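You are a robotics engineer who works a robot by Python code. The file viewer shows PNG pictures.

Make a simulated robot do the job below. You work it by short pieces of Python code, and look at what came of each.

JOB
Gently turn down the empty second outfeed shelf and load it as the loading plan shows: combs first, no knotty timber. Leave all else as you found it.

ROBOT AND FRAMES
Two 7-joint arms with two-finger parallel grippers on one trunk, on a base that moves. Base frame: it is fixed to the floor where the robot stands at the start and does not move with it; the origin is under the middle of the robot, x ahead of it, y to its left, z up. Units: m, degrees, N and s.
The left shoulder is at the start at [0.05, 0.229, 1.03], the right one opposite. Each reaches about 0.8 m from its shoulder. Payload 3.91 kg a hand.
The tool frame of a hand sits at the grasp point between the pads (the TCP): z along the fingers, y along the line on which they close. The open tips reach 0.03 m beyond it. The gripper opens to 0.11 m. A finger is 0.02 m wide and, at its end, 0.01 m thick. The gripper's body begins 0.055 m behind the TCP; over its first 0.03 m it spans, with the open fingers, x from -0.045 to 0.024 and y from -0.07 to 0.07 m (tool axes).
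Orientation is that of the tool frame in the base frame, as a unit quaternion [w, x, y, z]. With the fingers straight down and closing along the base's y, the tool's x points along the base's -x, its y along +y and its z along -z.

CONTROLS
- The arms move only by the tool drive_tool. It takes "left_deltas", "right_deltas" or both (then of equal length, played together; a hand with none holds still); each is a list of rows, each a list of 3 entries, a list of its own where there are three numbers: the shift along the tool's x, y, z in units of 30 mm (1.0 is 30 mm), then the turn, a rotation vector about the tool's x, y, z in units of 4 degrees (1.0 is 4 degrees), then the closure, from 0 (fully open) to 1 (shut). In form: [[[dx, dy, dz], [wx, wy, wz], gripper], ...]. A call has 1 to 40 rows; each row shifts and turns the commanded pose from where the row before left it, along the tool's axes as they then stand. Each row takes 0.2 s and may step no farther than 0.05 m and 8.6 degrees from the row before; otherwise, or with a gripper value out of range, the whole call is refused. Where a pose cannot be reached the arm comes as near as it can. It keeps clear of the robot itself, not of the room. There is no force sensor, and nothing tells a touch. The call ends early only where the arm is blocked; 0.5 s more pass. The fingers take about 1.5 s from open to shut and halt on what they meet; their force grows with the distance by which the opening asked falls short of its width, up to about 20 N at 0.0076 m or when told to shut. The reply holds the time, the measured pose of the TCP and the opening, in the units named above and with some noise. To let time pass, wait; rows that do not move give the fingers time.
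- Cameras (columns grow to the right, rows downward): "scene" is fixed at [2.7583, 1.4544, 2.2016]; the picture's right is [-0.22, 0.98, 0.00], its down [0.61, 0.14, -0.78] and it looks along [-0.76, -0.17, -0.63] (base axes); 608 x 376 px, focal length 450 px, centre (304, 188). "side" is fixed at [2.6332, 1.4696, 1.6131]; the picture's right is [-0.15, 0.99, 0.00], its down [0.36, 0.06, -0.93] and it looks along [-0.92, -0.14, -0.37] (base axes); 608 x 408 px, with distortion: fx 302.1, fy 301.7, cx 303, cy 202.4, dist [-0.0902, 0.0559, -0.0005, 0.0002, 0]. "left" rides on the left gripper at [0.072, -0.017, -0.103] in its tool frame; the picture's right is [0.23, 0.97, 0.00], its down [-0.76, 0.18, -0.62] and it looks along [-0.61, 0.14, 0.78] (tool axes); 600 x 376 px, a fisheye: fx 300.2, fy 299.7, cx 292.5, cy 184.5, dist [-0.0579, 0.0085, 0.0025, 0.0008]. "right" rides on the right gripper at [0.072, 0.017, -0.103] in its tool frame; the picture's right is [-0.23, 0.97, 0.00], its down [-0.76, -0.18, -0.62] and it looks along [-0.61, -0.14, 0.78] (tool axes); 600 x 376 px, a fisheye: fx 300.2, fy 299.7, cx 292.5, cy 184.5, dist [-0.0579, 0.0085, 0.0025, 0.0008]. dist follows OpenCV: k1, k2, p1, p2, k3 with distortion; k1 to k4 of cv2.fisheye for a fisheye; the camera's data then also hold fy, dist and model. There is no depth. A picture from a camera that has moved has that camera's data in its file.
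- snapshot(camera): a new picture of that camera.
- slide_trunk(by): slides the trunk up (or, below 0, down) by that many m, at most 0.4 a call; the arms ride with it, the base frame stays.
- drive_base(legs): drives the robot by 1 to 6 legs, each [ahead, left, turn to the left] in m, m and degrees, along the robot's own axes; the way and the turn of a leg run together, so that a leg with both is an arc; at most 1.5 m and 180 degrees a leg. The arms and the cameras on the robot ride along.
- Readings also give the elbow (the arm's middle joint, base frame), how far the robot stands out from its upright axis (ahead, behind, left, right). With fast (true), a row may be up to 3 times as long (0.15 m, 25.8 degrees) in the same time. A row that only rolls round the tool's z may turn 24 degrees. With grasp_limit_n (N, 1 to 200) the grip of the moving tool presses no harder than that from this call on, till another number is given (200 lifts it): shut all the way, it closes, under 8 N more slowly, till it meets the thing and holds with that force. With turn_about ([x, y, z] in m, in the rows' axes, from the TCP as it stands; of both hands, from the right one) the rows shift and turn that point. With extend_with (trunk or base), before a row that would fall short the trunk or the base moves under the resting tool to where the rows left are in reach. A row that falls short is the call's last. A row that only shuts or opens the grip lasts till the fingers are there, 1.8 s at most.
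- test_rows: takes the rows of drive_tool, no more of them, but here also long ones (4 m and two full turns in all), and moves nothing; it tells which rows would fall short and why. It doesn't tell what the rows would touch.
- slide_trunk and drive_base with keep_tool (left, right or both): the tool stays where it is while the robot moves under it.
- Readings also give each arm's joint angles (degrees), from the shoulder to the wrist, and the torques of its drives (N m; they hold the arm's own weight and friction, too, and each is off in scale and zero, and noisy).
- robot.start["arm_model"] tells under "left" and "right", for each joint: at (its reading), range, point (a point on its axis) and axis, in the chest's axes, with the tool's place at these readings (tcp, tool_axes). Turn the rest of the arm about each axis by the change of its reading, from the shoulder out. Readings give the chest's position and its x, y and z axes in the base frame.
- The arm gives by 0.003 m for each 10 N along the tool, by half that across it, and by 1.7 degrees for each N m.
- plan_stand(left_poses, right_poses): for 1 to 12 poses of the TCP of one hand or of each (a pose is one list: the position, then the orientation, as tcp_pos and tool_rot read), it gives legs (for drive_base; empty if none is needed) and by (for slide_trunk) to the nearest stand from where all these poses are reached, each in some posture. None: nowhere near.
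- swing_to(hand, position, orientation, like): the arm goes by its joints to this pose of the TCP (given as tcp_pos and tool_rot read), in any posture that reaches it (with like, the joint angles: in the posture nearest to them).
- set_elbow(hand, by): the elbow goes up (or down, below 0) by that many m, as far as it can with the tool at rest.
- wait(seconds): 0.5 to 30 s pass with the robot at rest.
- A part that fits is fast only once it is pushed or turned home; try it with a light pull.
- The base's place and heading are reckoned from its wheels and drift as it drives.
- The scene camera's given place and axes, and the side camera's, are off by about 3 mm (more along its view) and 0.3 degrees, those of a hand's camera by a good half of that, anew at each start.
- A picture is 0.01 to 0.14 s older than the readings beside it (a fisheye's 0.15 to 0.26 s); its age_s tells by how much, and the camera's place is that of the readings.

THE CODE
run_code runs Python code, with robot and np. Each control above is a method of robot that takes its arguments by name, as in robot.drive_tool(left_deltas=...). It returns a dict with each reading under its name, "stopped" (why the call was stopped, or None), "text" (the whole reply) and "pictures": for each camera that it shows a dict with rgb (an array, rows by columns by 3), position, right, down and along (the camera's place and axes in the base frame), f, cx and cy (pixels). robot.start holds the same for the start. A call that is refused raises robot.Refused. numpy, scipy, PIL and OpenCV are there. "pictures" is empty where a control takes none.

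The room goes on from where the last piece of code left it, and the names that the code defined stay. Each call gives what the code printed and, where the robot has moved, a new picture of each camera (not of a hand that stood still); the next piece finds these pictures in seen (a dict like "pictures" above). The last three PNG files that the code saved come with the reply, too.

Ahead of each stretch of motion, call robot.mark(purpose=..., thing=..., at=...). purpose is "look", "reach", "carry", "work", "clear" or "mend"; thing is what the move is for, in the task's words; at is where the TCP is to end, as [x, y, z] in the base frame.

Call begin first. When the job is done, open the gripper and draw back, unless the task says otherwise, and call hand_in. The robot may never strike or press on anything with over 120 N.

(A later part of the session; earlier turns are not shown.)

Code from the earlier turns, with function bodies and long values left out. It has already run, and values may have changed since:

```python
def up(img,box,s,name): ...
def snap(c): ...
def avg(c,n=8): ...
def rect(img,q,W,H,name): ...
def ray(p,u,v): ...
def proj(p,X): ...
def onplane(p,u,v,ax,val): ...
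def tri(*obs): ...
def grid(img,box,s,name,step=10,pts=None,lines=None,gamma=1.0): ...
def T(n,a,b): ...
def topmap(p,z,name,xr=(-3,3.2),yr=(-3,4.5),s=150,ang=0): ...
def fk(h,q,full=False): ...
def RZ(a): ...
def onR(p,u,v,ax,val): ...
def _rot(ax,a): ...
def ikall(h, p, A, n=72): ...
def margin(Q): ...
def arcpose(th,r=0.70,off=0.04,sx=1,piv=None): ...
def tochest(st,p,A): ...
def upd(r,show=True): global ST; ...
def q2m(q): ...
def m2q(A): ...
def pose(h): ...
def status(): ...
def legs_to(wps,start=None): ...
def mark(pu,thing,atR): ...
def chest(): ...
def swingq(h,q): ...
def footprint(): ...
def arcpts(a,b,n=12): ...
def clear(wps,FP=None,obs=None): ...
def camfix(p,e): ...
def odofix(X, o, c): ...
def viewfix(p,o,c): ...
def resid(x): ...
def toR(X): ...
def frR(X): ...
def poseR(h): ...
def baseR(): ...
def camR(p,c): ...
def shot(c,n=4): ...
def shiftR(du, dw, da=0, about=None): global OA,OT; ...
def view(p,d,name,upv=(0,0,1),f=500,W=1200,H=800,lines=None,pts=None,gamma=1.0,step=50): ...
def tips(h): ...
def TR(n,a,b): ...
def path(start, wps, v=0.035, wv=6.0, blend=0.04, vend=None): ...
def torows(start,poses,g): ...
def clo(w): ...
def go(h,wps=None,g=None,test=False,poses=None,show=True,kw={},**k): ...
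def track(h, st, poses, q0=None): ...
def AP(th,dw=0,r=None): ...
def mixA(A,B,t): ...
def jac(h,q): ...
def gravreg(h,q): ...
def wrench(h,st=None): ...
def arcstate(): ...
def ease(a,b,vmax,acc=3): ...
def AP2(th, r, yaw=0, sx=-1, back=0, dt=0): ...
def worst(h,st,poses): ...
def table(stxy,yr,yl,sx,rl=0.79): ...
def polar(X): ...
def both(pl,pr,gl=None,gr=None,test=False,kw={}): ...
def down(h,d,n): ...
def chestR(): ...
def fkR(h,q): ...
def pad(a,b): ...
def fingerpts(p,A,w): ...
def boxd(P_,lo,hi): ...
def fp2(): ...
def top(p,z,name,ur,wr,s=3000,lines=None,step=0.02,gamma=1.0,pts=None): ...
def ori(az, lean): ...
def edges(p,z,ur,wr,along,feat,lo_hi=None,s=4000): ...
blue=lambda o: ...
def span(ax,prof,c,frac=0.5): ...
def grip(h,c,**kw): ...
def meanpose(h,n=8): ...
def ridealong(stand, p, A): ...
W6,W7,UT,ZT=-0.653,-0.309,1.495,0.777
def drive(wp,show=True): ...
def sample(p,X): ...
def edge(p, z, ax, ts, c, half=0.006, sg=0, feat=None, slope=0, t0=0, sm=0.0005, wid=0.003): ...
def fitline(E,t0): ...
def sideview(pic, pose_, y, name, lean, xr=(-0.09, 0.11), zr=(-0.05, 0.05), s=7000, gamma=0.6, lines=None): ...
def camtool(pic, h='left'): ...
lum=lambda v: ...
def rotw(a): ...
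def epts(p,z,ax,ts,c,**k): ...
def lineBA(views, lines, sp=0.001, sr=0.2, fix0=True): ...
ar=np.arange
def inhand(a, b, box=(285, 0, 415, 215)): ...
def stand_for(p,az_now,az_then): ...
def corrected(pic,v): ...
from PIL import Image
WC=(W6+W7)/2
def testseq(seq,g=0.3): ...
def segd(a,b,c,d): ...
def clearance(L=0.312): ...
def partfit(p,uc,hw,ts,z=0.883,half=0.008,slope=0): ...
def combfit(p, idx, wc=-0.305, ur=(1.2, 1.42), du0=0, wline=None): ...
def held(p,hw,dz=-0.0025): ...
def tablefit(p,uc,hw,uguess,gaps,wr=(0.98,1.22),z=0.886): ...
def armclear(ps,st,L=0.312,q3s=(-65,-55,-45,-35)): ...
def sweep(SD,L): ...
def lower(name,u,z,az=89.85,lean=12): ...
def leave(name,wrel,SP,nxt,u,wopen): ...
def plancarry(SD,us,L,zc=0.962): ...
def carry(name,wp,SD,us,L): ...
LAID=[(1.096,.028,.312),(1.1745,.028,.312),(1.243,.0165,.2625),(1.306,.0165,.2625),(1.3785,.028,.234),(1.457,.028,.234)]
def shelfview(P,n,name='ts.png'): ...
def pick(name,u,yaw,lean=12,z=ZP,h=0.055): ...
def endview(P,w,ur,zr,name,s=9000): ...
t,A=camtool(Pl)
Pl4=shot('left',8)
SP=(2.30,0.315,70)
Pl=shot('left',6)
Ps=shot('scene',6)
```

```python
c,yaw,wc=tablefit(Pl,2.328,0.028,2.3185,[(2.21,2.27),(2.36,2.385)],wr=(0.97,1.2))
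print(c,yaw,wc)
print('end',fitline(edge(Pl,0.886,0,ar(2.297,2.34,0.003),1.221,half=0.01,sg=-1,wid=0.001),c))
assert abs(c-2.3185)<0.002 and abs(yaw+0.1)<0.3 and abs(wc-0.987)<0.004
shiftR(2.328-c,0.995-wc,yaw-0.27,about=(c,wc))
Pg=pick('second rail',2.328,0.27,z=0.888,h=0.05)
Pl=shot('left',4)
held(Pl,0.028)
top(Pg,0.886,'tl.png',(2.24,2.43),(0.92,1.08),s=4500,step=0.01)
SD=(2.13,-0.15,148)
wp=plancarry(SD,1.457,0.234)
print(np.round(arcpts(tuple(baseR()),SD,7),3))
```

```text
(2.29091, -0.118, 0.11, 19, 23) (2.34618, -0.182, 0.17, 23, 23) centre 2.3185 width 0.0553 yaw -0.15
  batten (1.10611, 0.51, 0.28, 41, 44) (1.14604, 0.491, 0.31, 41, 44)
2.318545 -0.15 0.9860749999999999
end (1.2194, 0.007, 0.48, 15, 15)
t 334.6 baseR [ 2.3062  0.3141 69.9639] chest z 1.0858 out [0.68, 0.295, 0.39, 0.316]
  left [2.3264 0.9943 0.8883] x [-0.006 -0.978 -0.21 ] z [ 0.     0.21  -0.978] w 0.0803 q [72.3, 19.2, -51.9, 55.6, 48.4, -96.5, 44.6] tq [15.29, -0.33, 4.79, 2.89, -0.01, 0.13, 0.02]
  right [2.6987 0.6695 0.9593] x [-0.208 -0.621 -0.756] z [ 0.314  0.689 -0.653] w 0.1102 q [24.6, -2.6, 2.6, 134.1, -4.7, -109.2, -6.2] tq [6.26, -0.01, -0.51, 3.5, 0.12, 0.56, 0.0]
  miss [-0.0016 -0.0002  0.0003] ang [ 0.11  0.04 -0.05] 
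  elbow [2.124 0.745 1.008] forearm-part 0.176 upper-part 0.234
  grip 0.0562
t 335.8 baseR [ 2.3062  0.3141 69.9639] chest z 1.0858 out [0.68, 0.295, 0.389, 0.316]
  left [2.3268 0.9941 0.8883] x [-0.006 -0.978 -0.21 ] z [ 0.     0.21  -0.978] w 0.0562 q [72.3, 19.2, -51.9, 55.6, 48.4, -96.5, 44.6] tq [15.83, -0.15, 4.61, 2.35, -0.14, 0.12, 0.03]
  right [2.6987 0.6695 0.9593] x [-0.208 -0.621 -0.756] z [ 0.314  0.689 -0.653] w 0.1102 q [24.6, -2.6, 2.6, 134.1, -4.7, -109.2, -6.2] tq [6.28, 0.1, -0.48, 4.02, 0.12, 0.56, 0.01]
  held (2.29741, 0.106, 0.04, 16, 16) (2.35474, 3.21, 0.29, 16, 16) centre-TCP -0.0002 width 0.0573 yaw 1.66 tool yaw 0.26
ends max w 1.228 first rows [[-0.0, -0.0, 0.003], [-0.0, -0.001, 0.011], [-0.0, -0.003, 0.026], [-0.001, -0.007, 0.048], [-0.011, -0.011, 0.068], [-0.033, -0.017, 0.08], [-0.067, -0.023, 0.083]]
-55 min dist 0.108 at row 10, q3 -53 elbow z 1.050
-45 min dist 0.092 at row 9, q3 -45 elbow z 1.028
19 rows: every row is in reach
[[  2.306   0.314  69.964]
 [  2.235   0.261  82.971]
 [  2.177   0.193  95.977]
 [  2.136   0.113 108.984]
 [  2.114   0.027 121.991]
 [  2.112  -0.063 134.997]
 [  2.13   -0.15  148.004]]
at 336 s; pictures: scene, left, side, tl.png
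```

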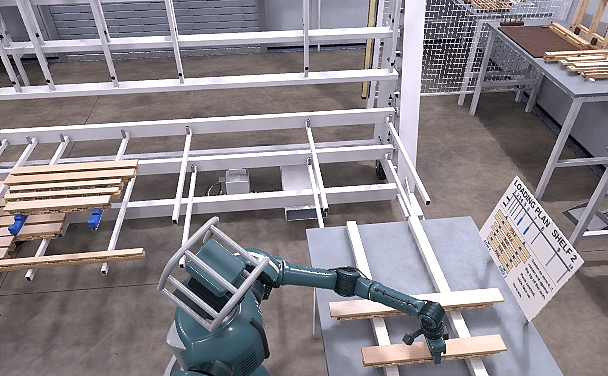

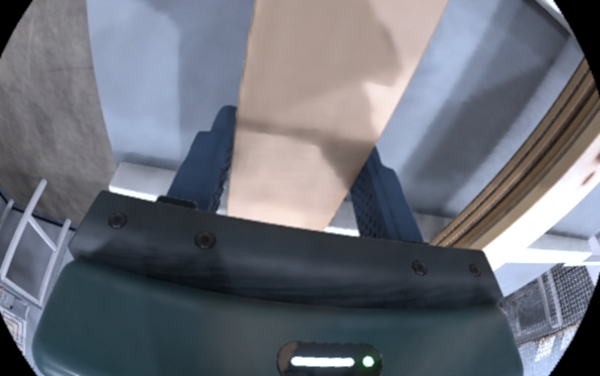

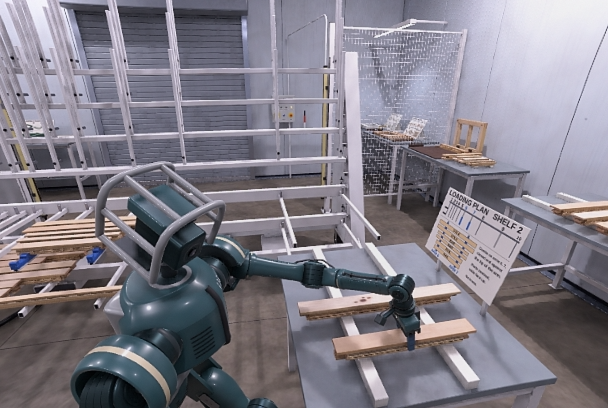

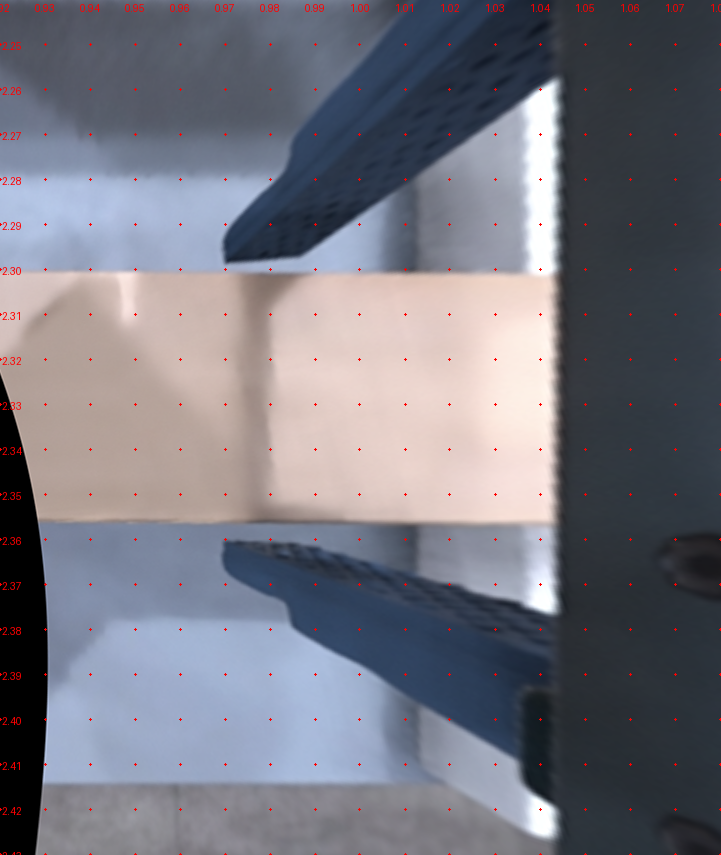

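```python
carry('second rail',wp,SD,1.457,0.234)
Pl=shot('left',8)
top(Pl,0.8315,'tl.png',(1.03,1.63),(-0.62,-0.12),s=1900,step=0.02); print(Pl['position'])
top(Pl,ZT,'tl2.png',(0.7,1.7),(-0.75,-0.05),s=1100,step=0.05)
```

```text
t 340.2 baseR [ 2.3062  0.3141 69.9639] chest z 1.0853 out [0.499, 0.295, 0.734, 0.315]
  left [1.8425 0.9058 0.9614] x [-0.957 -0.204 -0.206] z [ 0.202  0.041 -0.979] w 0.0562 q [57.9, 78.4, -33.3, 59.0, 83.2, -106.1, -79.5] tq [9.25, 8.54, 6.69, 2.15, 0.37, 0.02, -0.01]
  right [2.6985 0.6698 0.9593] x [-0.208 -0.62  -0.756] z [ 0.316  0.689 -0.652] w 0.1102 q [24.4, -2.6, 2.6, 134.1, -4.6, -109.0, -6.2] tq [6.21, 0.14, -0.42, 3.67, 0.03, 0.58, -0.01]
  miss [-0.0005  0.0019 -0.0006] ang [-0.13  0.09  0.05] 
  elbow [1.849 0.615 1.062] forearm-part 0.178 upper-part 0.303
  force on hand room [-0.4  1.2 -6.1] tool [1.4 1.2 5.9] moment tool [ 0.07  0.43 -0.01]
  swept min u 1.250 max w 0.954
t 343.8 baseR [  2.1261  -0.1471 148.3639] chest z 1.088 out [0.499, 0.295, 0.734, 0.315]
  left [ 1.4603 -0.4897  0.9603] x [ 0.014 -0.978 -0.209] z [-0.003  0.209 -0.978] w 0.0562 q [57.7, 78.5, -33.2, 59.1, 83.5, -106.0, -79.4] tq [8.96, 7.62, 7.12, 2.0, 0.47, 0.08, 0.04]
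  right [1.8594 0.3022 0.9589] x [ 0.568 -0.325 -0.756] z [-0.614  0.445 -0.652] w 0.1102 q [24.4, -2.6, 2.6, 134.1, -4.7, -109.0, -6.1] tq [6.46, 0.0, -0.04, 3.76, 0.13, 0.56, -0.05]
  elbow [ 1.749 -0.541  1.06 ] forearm-part 0.178 upper-part 0.305
[ 1.4775 -0.5817  1.0473]
at 344 s; pictures: scene, right, left, side, tl.png, tl2.png
```

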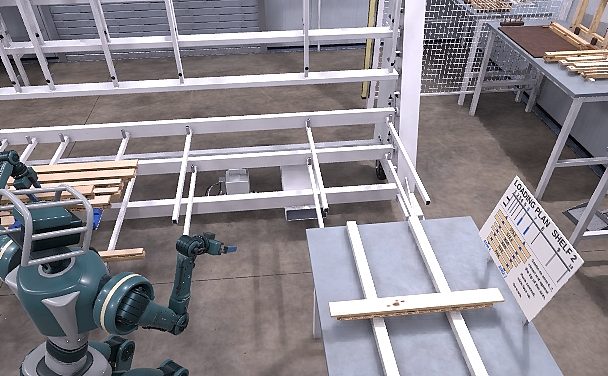

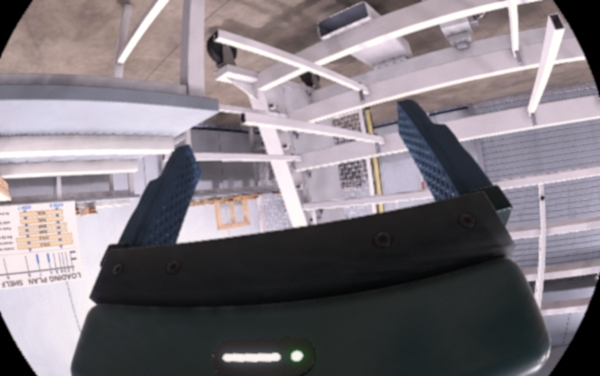

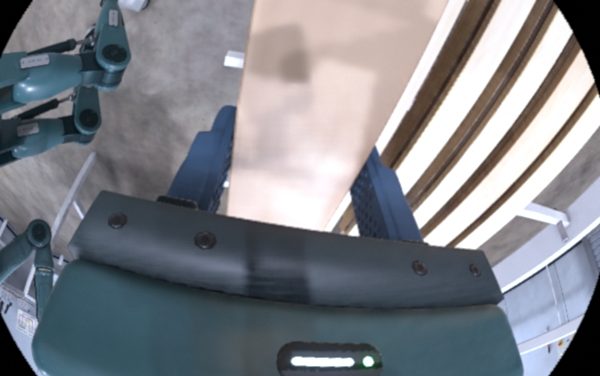

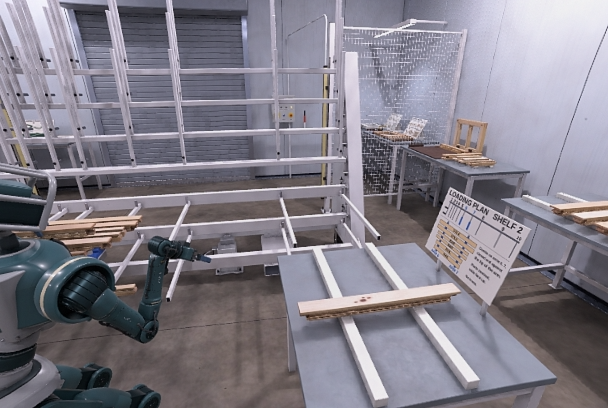

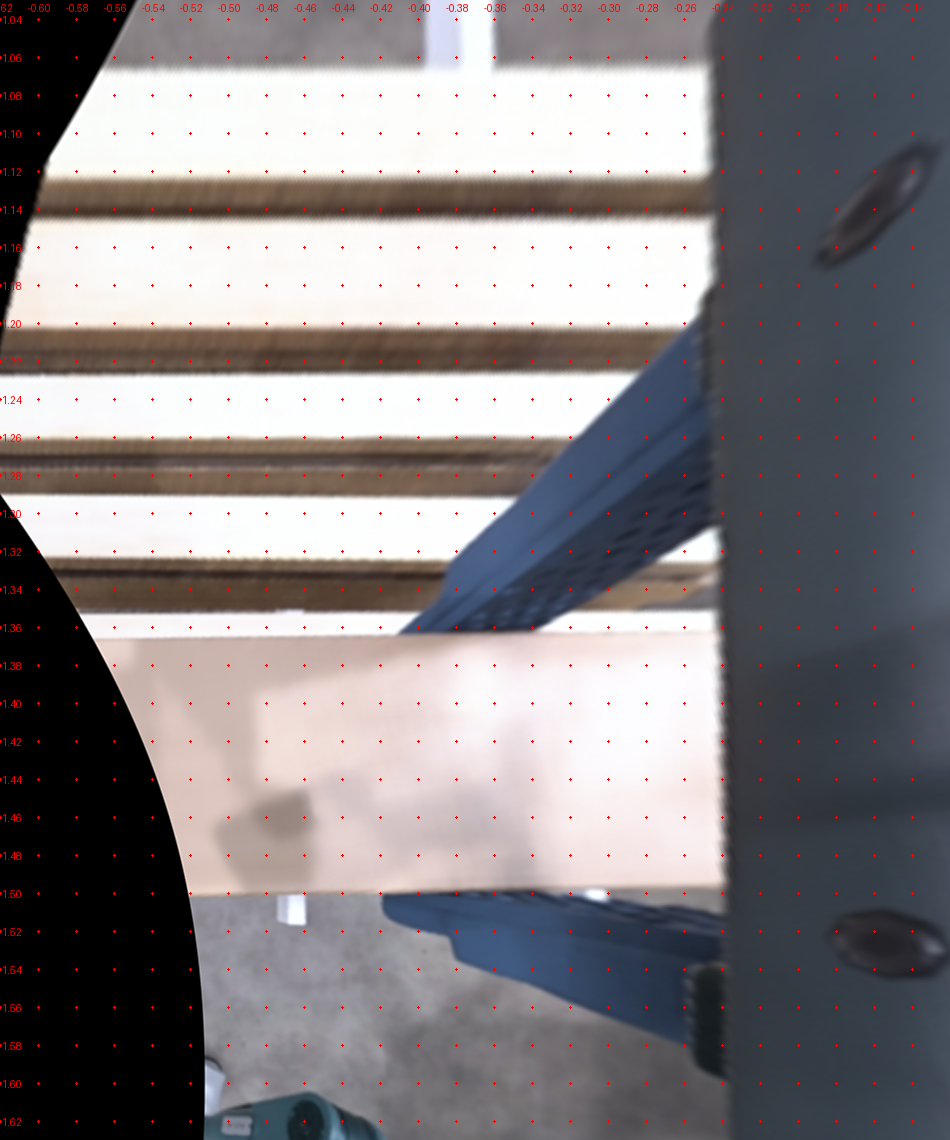

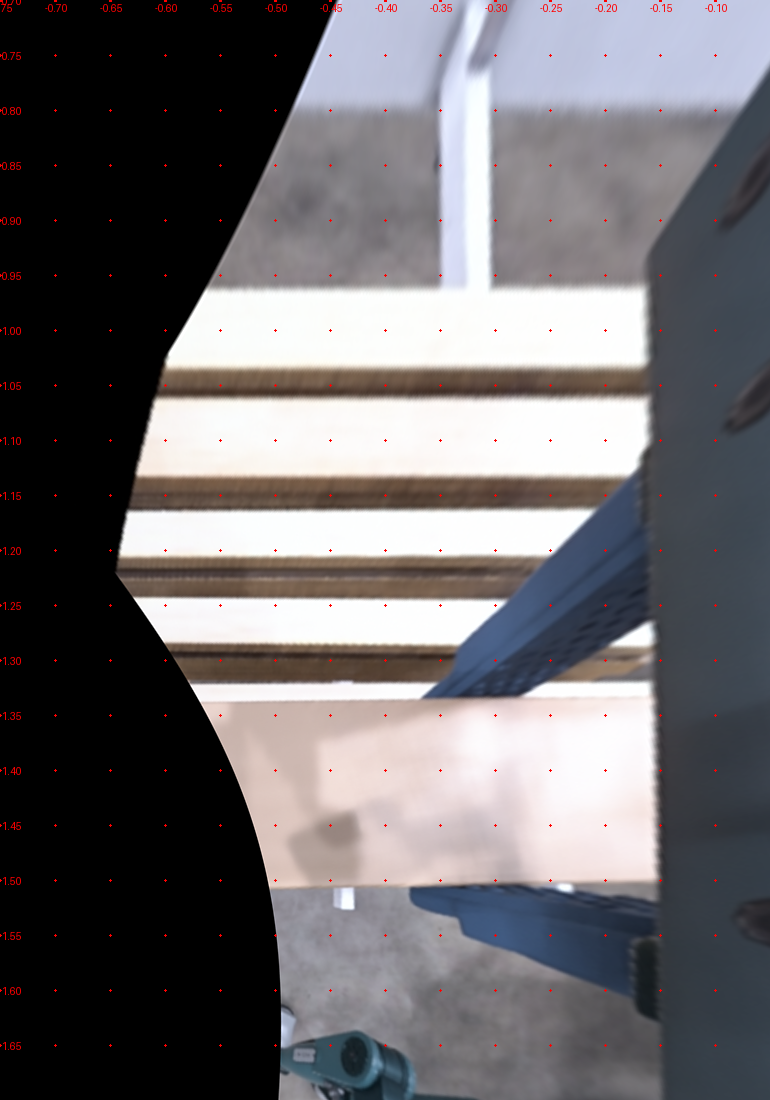

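```python
e=edge(Pl,0.545,0,ar(1.545,1.556,0.002),-0.30,half=0.012,sg=-1,wid=0.002); print('shelf 1 arm 7 far edge',np.median(e[:,1]),'(true -0.2983)')
print('shelf 2 arm 7 far edge',fitline(edge(Pl,ZT,0,ar(0.80,0.95,0.01),-0.303,half=0.008,sg=-1),0.95))
for nm,u,sg,ts in (('A near',1.124,-1,ar(-0.56,-0.28,0.005)),('B far',1.1465,1,ar(-0.56,-0.28,0.005)),('B near',1.2025,-1,ar(-0.56,-0.30,0.005)),('bar far',1.2265,1,ar(-0.56,-0.32,0.005)),('bar near',1.2595,-1,ar(-0.56,-0.35,0.005)),('bar2 far',1.2895,1,ar(-0.56,-0.37,0.005)),('bar2 near',1.3225,-1,ar(-0.56,-0.40,0.005)),('rail far',1.3505,1,np.r_[ar(-0.56,-0.49,0.005),ar(-0.45,-0.41,0.005),ar(-0.29,-0.26,0.005)])):
    f=fitline(edge(Pl,0.8315,1,ts,u,half=0.005,sg=sg),-0.485); print(nm,u,f,round((f[0]-u)*1000,1))
t,A=camtool(Pl)
print('held -u',fitline(edge(Pl,t[2]-0.0025,1,t[1]+np.r_[ar(-0.07,-0.025,0.003),ar(0.02,0.04,0.003)],t[0]-0.029,half=0.003,sg=-1,wid=0.001,slope=-0.012,t0=t[1]),t[1]),t)
print('tool yaw',np.degrees(np.arctan2(A[1,1],-A[0,1])))
```

```text
shelf 1 arm 7 far edge -0.29705000000000004 (true -0.2983)
shelf 2 arm 7 far edge (-0.30474, 0.244, 0.21, 15, 15)
A near 1.124 (1.1239, -0.125, 0.09, 55, 57) -0.1
B far 1.1465 (1.14514, -0.062, 0.13, 55, 57) -1.4
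B near 1.2025 (1.20254, -0.022, 0.08, 48, 53) 0.0
bar far 1.2265 (1.22675, -0.222, 0.07, 45, 49) 0.3
bar near 1.2595 (1.26046, -0.252, 0.2, 43, 43) 1.0
bar2 far 1.2895 (1.29089, 0.393, 0.06, 39, 39) 1.4
bar2 near 1.3225 (1.32398, 0.467, 0.06, 32, 33) 1.5
rail far 1.3505 (1.35243, -0.252, 0.07, 26, 30) 1.9
held -u (1.43056, -0.769, 0.06, 23, 23) [ 1.4593 -0.4903  0.9614]
tool yaw -0.8840320909872242
at 344 s; pictures: none, as the robot has not moved
```

```python
shiftR(-0.0030,-0.0005,-0.1,about=(1.46,-0.48))
lower('second rail',1.4575,0.8325,az=89.95)
Pl4=shot('left',8); Ps=shot('scene',4); Pd=shot('side',4)
top(Pl4,0.8325,'tl.png',(1.30,1.60),(-0.56,-0.36),s=3600,step=0.01)
grid(Ps['rgb'],(40,150,160,250),9,'g.png',step=20)
```

```text
t 346.3 baseR [  2.1235  -0.1484 148.2639] chest z 1.0865 out [0.499, 0.295, 0.73, 0.316]
  left [ 1.4578 -0.4815  0.8356] x [-0.007 -0.977 -0.211] z [ 0.002  0.211 -0.978] w 0.0562 q [37.8, 78.4, -36.1, 59.5, 93.0, -85.7, -82.6] tq [7.31, 11.33, 6.33, 0.27, 0.16, 0.31, -0.01]
  right [1.8595 0.3018 0.9596] x [ 0.567 -0.326 -0.756] z [-0.614  0.444 -0.652] w 0.1102 q [24.4, -2.6, 2.6, 134.1, -4.6, -109.0, -6.2] tq [5.64, 0.05, -0.42, 3.54, 0.08, 0.58, -0.03]
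  miss [0.0003 0.0015 0.0031] ang [ 0.17 -0.05 -0.38] 
  force on hand room [ 0.4  1.2 -1.5] tool [-0.8 -0.4  1.8] moment tool [ 0.11  0.68 -0.  ]
at 346 s; pictures: scene, left, side, tl.png, g.png
```

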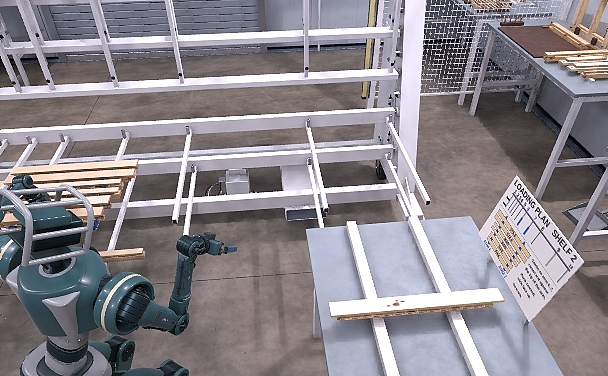

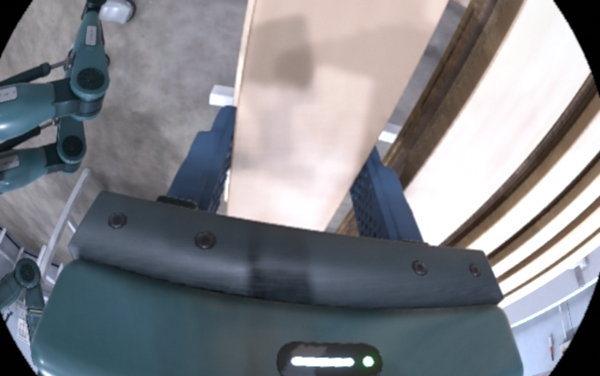

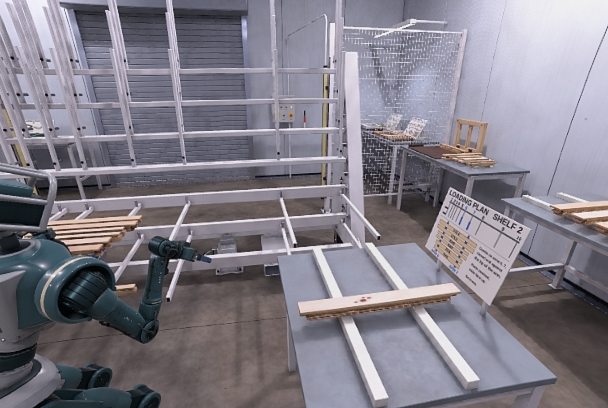

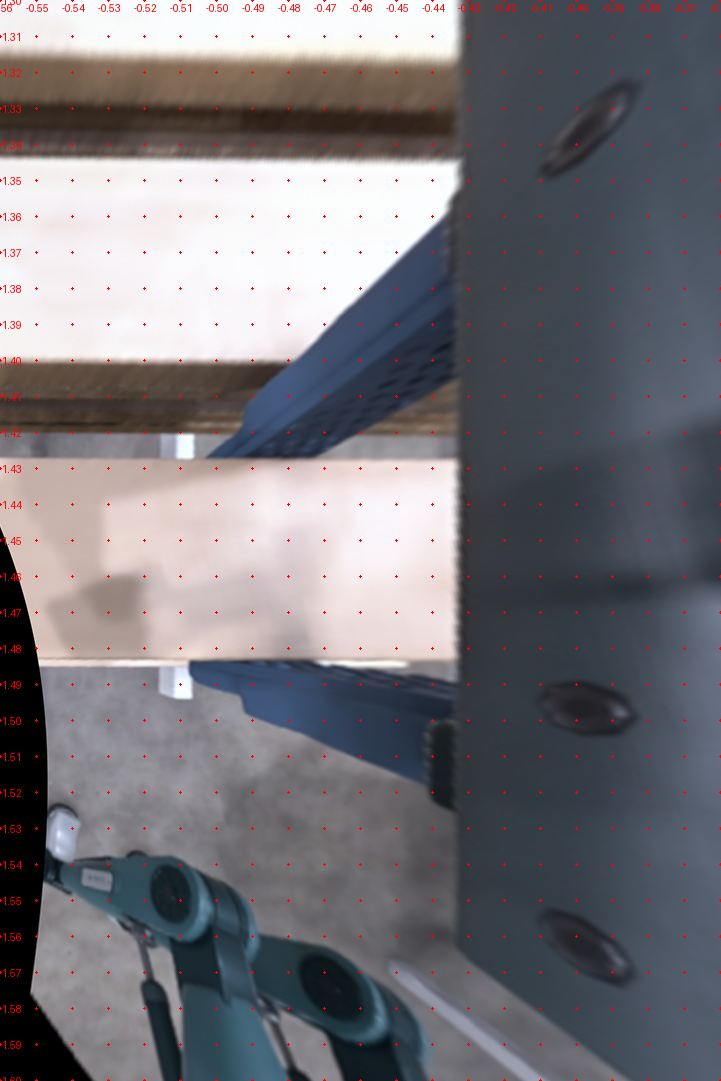

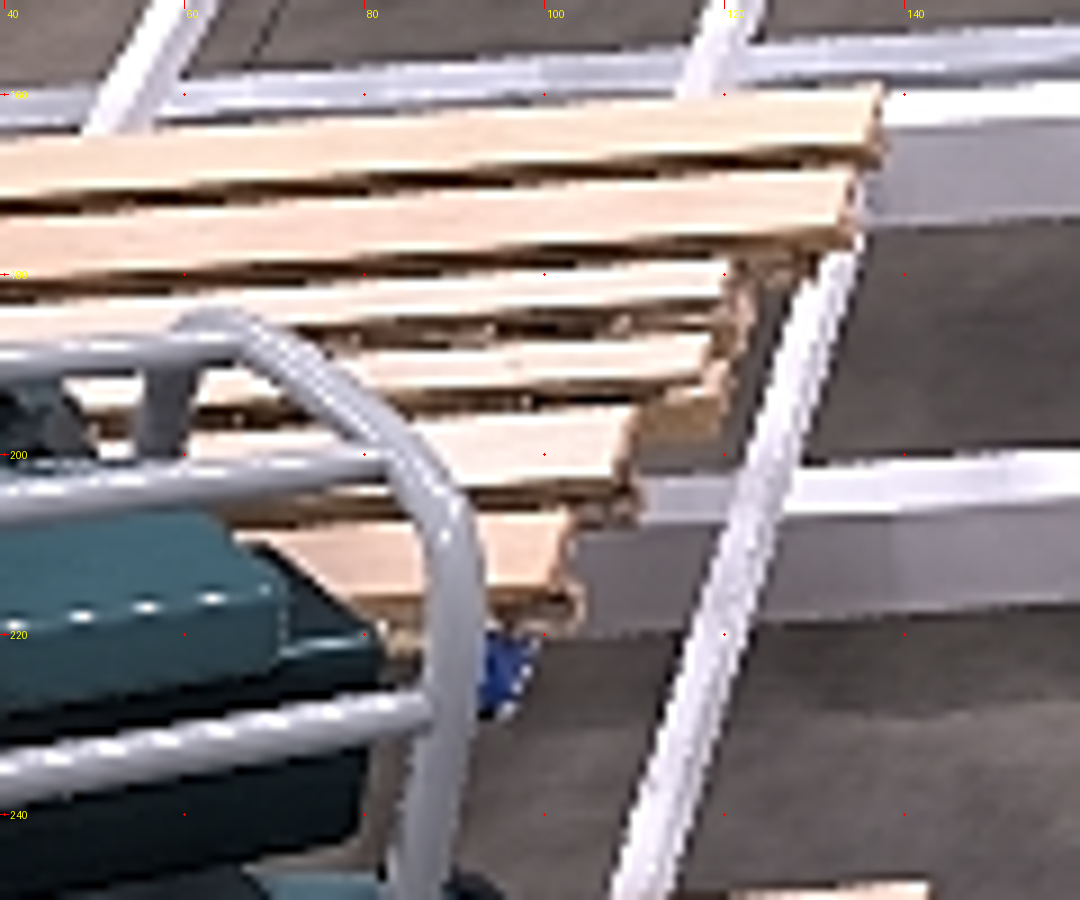

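```python
p0,A0=poseR('left')
pe=np.array([1.60,-0.22,1.0]); Ae=ori(195,35)
wp=[(p0+[0,0,0.08],A0,0.45),(pe,Ae)]
ps=path((p0,A0),wp,v=0.04,wv=7.5)
c0=clo(0.065); G=[c0*(1-float(np.clip((i-5)/6,0,1))) for i in range(len(ps))]
print(np.array([p for p,A in ps[:9]]).round(3))
r=robot.test_rows(left_deltas=torows((p0,A0),ps,G)); print(r['text'][:400]); assert 'every row' in r['text']
mark('clear','second rail',pe)
grip('left',c0)
go('left',wp,g=G,v=0.04,wv=7.5); clearance()
Pl=shot('left',8); Ps=shot('scene',6); Pd=shot('side',6)
V=view(Pl,np.array([1.3,-0.48,0.80])-Pl['position'],'v.png',f=620,W=1300,H=850,step=100)
shelfview(Ps,6)
```

```text
[[ 1.458 -0.482  0.839]
 [ 1.458 -0.482  0.848]
 [ 1.458 -0.482  0.862]
 [ 1.458 -0.482  0.88 ]
 [ 1.458 -0.48   0.897]
 [ 1.462 -0.474  0.911]
 [ 1.468 -0.463  0.921]
 [ 1.477 -0.446  0.927]
 [ 1.487 -0.428  0.933]]
every row is in reach
  grip 0.0647
t 352.3 baseR [  2.1235  -0.1484 148.2639] chest z 1.0866 out [0.499, 0.295, 0.569, 0.316]
  left [ 1.6005 -0.2189  0.9974] x [ 0.791  0.215 -0.573] z [-0.551 -0.156 -0.82 ] w 0.1101 q [78.7, 64.9, -62.5, 129.2, 61.0, -115.6, 97.7] tq [7.95, 1.44, 6.29, -0.77, -0.31, -0.01, -0.04]
  right [1.8596 0.3018 0.9592] x [ 0.568 -0.327 -0.755] z [-0.614  0.442 -0.653] w 0.1102 q [24.3, -2.6, 2.6, 134.1, -4.7, -108.9, -6.2] tq [6.6, -0.51, -0.12, 3.55, 0.09, 0.48, -0.01]
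  miss [ 0.0005  0.0011 -0.0026] ang [-0.27 -0.12  0.39] 
  elbow [ 1.696 -0.477  1.069] forearm-part 0.149 upper-part 0.210
at 352 s; pictures: scene, left, side, v.png, ts.png
```

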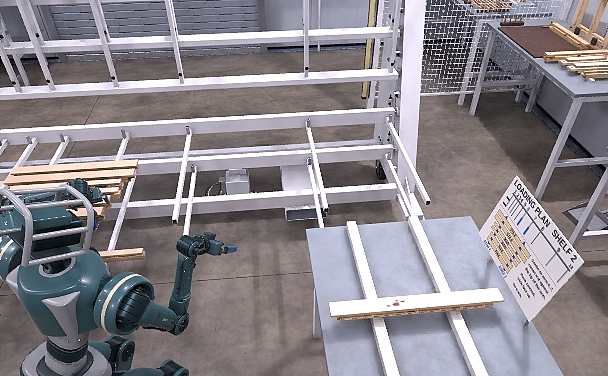

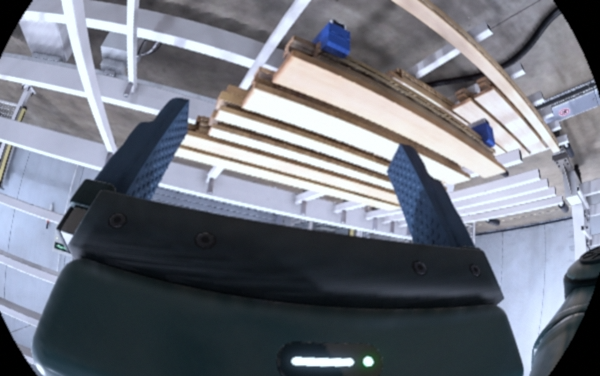

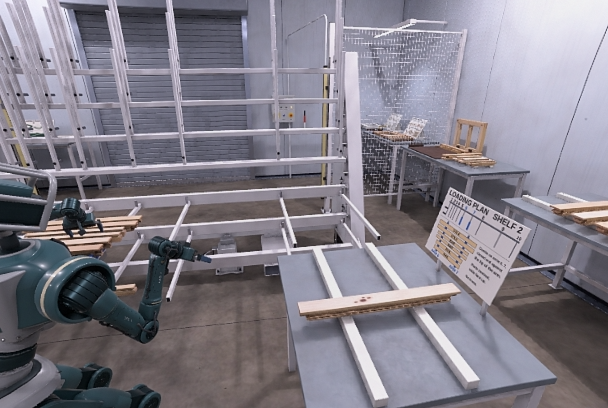

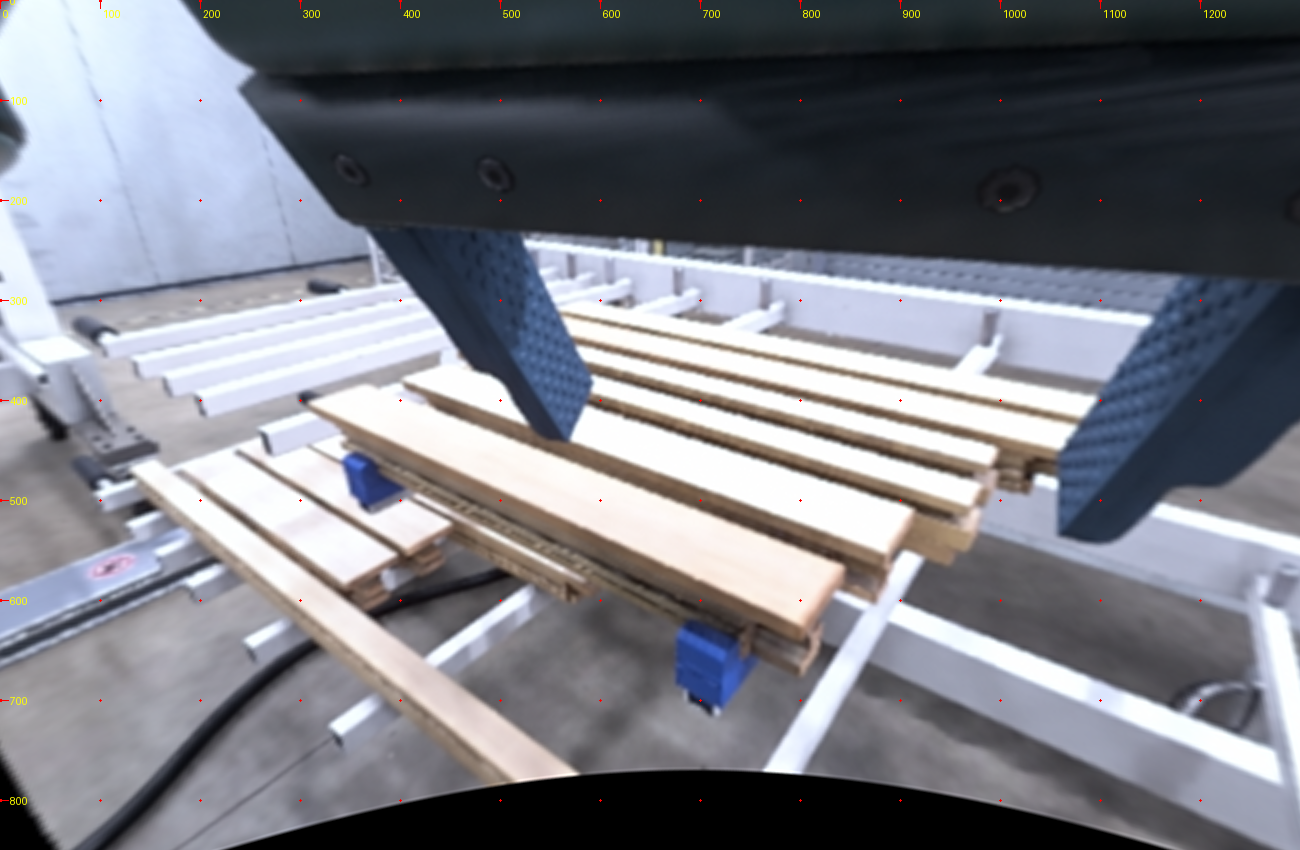

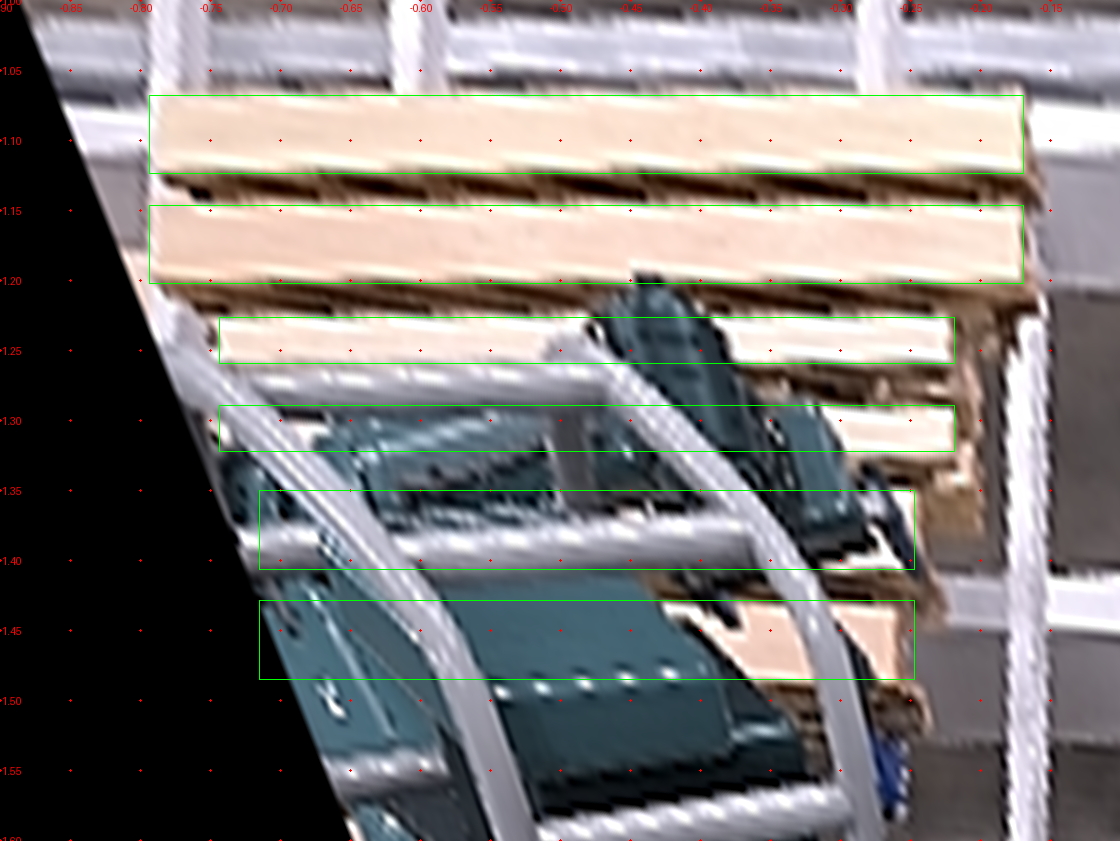

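```python
outl=[[(u-h,WC-L),(u-h,WC+L),(u+h,WC+L),(u+h,WC-L),(u-h,WC-L)] for u,h,L in LAID]
top(Pl,0.8325,'tl.png',(1.15,1.56),(-0.80,-0.15),s=2000,step=0.02,lines=outl)
top(Pd,0.8315,'td.png',(1.0,1.6),(-0.9,-0.1),s=1400,step=0.05,lines=outl)
top(Ps,0.8315,'ts.png',(1.2,1.6),(-0.4,-0.12),s=2800,step=0.02)
print(Pl['position'])
```

```text
[ 1.7099 -0.1696  1.0399]
at 352 s; pictures: tl.png, td.png, ts.png
```

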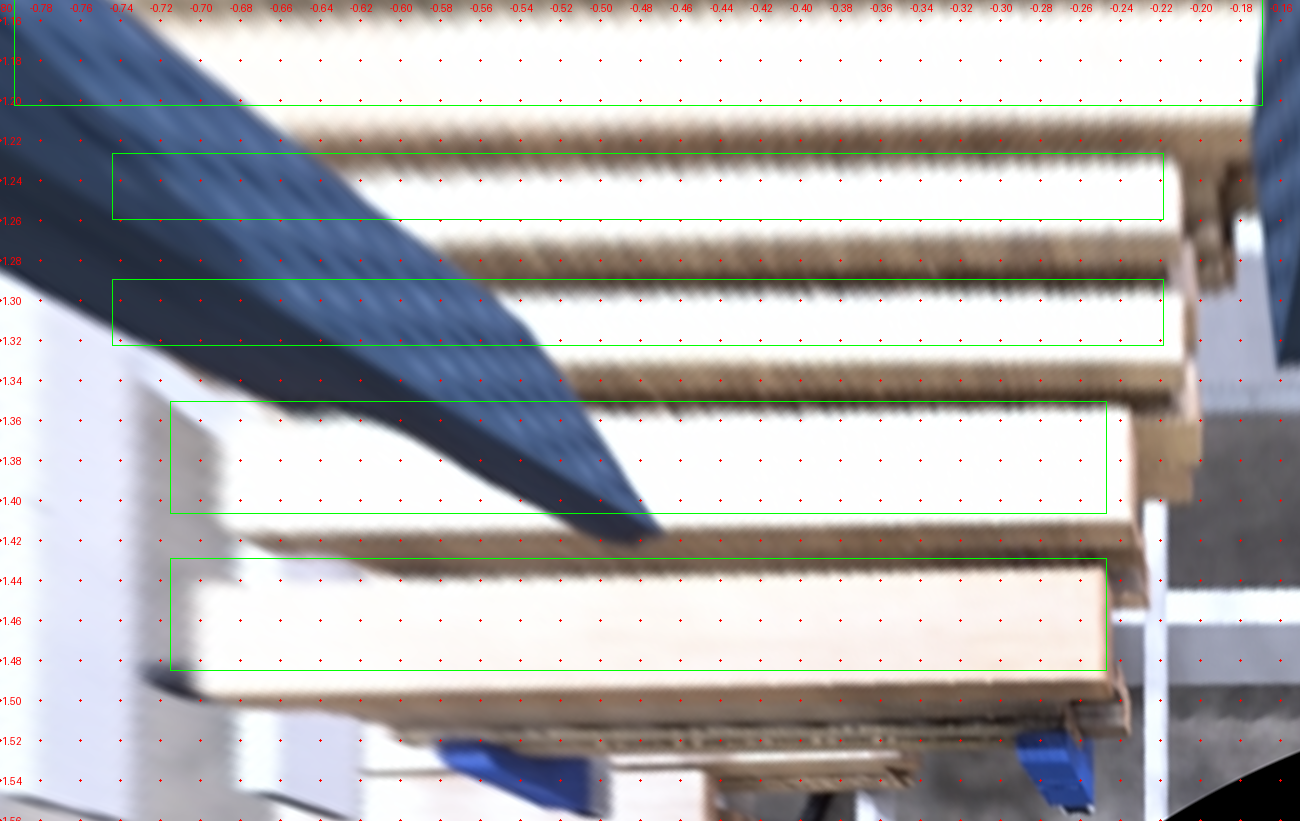

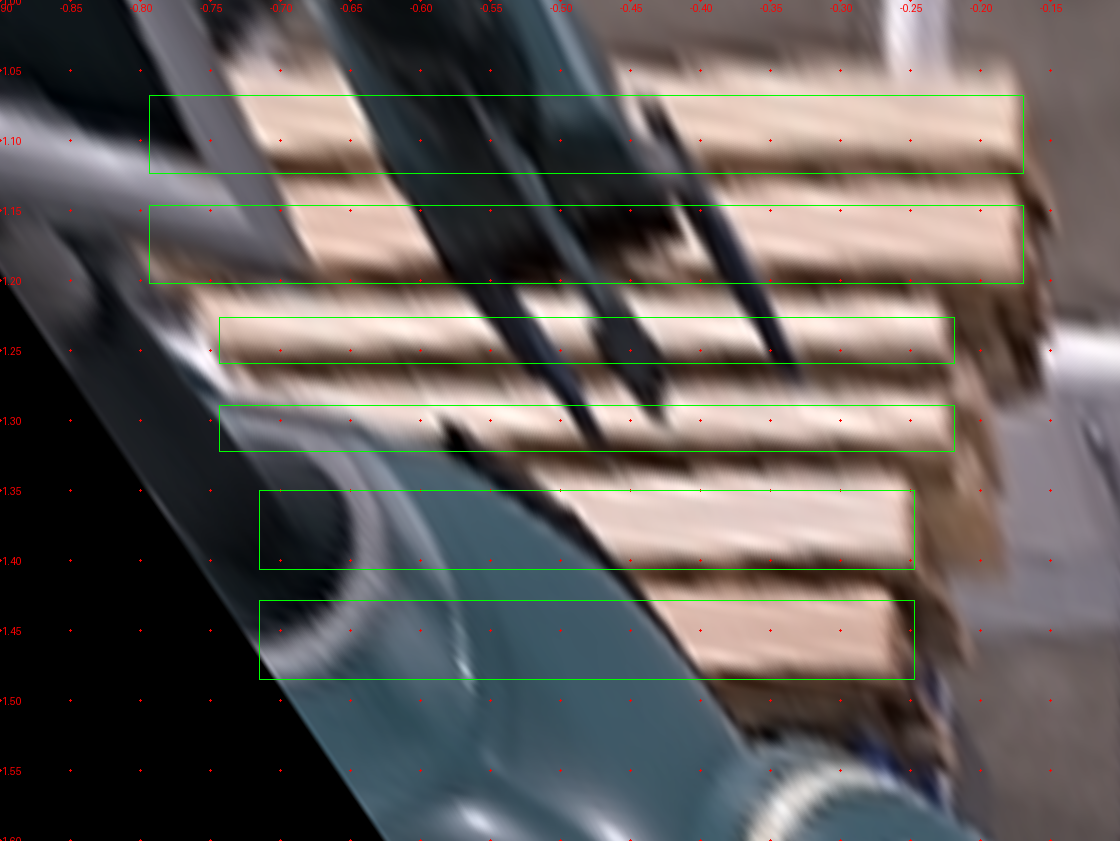

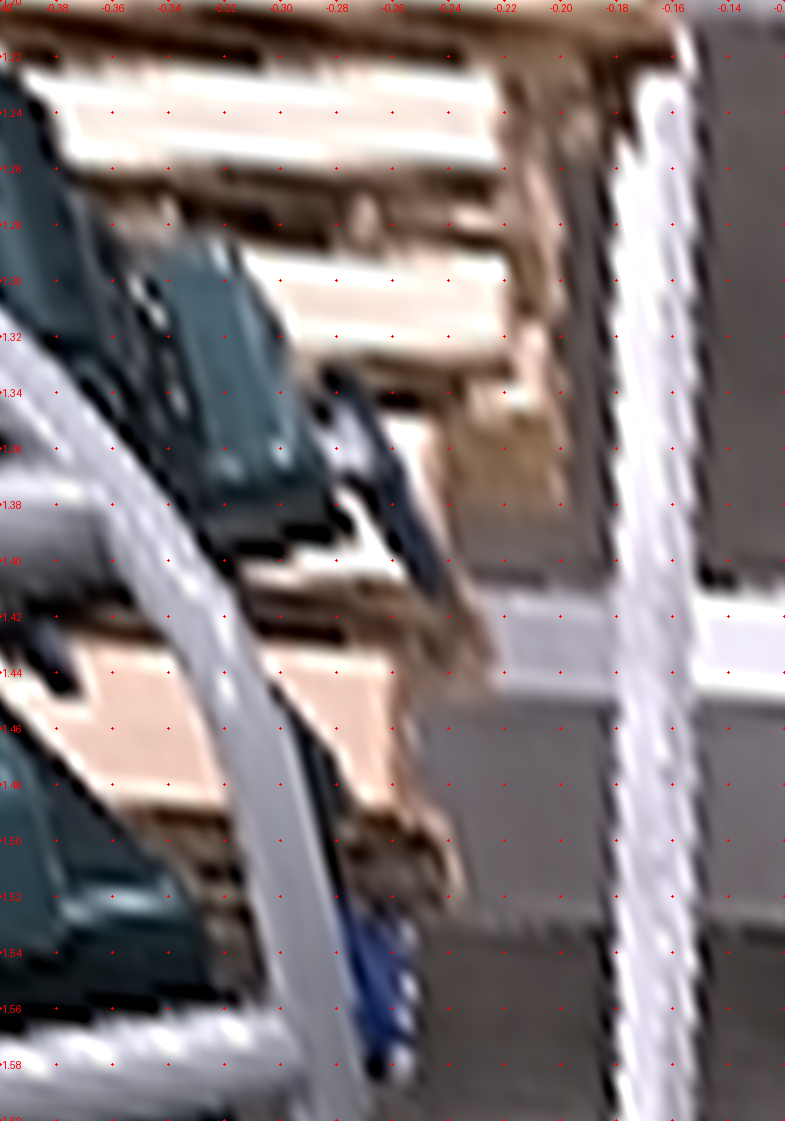

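```python
for px in ((110.6,195),(108.3,203.1),(103.3,206.7),(101.1,215.3)): print(onplane(Ps,px[0],px[1],2,0.8315))
def toolrect(P,dz=-0.002):
    t,A=camtool(P); d=np.cross(A[:,1],[0,0,1.]); d/=np.linalg.norm(d); d*=np.sign(d[1]); n=np.cross(d,[0,0,1.])
    a=ar(-0.06,0.045,0.0002); b=ar(-0.026,0.024,0.0002); Aa,Bb=np.meshgrid(a,b)
    return sample(P,t+[0,0,dz]+Aa[...,None]*d+Bb[...,None]*n)
from scipy.ndimage import gaussian_filter
ims=[]
for P in (Pg,Pl4):
    o=toolrect(P); f=np.log(o[...,2]+1)-np.log(o[...,0]+1); f=gaussian_filter(f,4)-gaussian_filter(f,40)
    g=np.log(o.mean(2)+1); g=gaussian_filter(g,3)-gaussian_filter(g,15)
    ims.append(np.hstack([np.clip(128+f*6000,0,255),np.clip(128+g*6000,0,255)]))
Image.fromarray(np.vstack(ims).astype(np.uint8)).save('tex.png')
# shelf-1 arm 7 in the present and the seated picture
print('now',fitline(edge(Pl,0.545,0,ar(1.2,1.5,0.01),-0.31,half=0.012,sg=1),1.4))
print('seated',np.median(edge(Pl4,0.545,0,ar(1.545,1.556,0.002),-0.295,half=0.015,sg=-1,wid=0.002)[:,1]))
print(camtool(Pl)[0],poseR('left')[0])
```

```text
[ 1.3531 -0.2437  0.8315]
[ 1.4122 -0.2411  0.8315]
[ 1.4357 -0.2582  0.8315]
[ 1.4948 -0.2541  0.8315]
now (-0.30545, 1.306, 1.33, 23, 31)
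seated -0.28660000000000013
[ 1.6005 -0.2173  0.9969] [ 1.6005 -0.2189  0.9974]
at 352 s; pictures: tex.png
```

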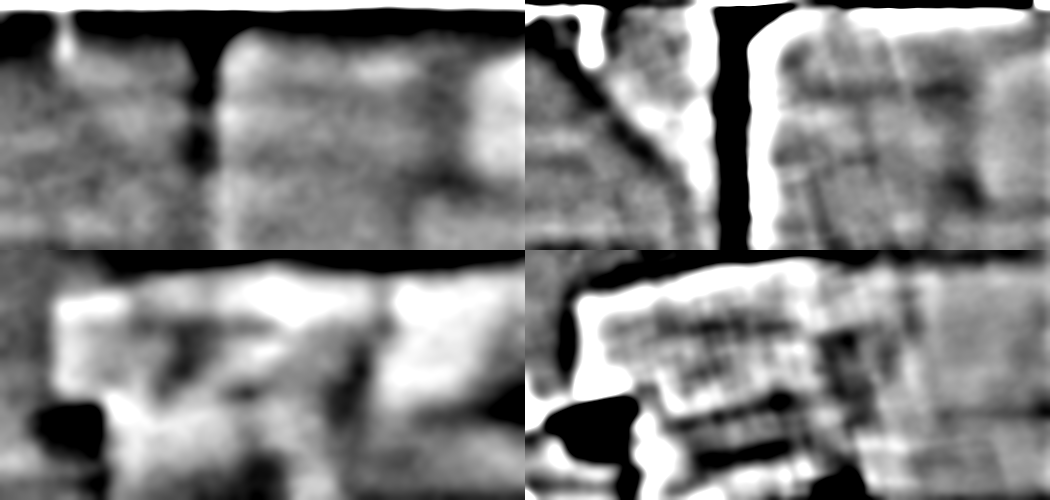

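```python
ph=np.array([1.458,-0.365,0.925]); Ah=ori(89.8,12)
p0,A0=poseR('left')
r=go('left',[(ph,Ah),(ph-[0,0,0.087],Ah)],v=0.04,wv=7.5,test=True); assert 'every row' in r['text']
mark('mend','second rail',[1.458,-0.365,0.838])
go('left',[(ph,Ah)],g=clo(0.071),v=0.04,wv=7.5); clearance()
Pl=shot('left',8)
top(Pl,0.8325,'tl.png',(1.22,1.58),(-0.48,-0.16),s=3200,step=0.01,lines=outl); print(Pl['position'])
for nm,u,sg,ts in (('bar2 far',1.2895,1,ar(-0.43,-0.30,0.005)),('bar2 near',1.3225,-1,ar(-0.43,-0.32,0.005)),('rail far',1.3505,1,ar(-0.43,-0.34,0.005)),('rail near',1.4065,-1,ar(-0.43,-0.36,0.005)),('rail2 far',1.4285,1,ar(-0.43,-0.26,0.005)),('rail2 near',1.4845,-1,ar(-0.41,-0.26,0.005))):
    f=fitline(edge(Pl,0.8325,1,ts,u,half=0.007,sg=sg),-0.365); print(nm,u,f,round((f[0]-u)*1000,1))
```

```text
20 rows: every row is in reach
t 356.3 baseR [  2.1234  -0.1483 148.2639] chest z 1.0861 out [0.513, 0.295, 0.629, 0.316]
  left [ 1.4571 -0.3618  0.9272] x [-0.009 -0.978 -0.21 ] z [ 0.001  0.21  -0.978] w 0.0708 q [77.3, 75.9, -68.2, 72.8, 94.9, -92.4, -61.8] tq [8.12, 2.52, 6.94, 0.17, 0.19, 0.1, 0.08]
  right [1.8596 0.3018 0.9597] x [ 0.568 -0.327 -0.755] z [-0.614  0.442 -0.653] w 0.1102 q [24.5, -2.6, 2.6, 134.1, -4.7, -109.1, -6.2] tq [6.01, 0.63, -0.45, 3.7, 0.03, 0.67, -0.01]
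  miss [-0.0009  0.0032  0.0022] ang [ 0.1   0.05 -0.31] 
  elbow [ 1.729 -0.524  1.072] forearm-part 0.184 upper-part 0.309
[ 1.4728 -0.4562  1.013 ]
bar2 far 1.2895 (1.28581, 1.0, 0.05, 26, 26) -3.7
bar2 near 1.3225 (1.31908, 1.139, 0.06, 21, 22) -3.4
rail far 1.3505 (1.34637, 0.512, 0.04, 18, 18) -4.1
rail near 1.4065 (1.40261, 0.483, 0.07, 15, 15) -3.9
rail2 far 1.4285 (1.42867, 0.059, 0.16, 29, 34) 0.2
rail2 near 1.4845 (1.48376, 0.593, 0.34, 30, 30) -0.7
at 356 s; pictures: scene, left, side, tl.png
```

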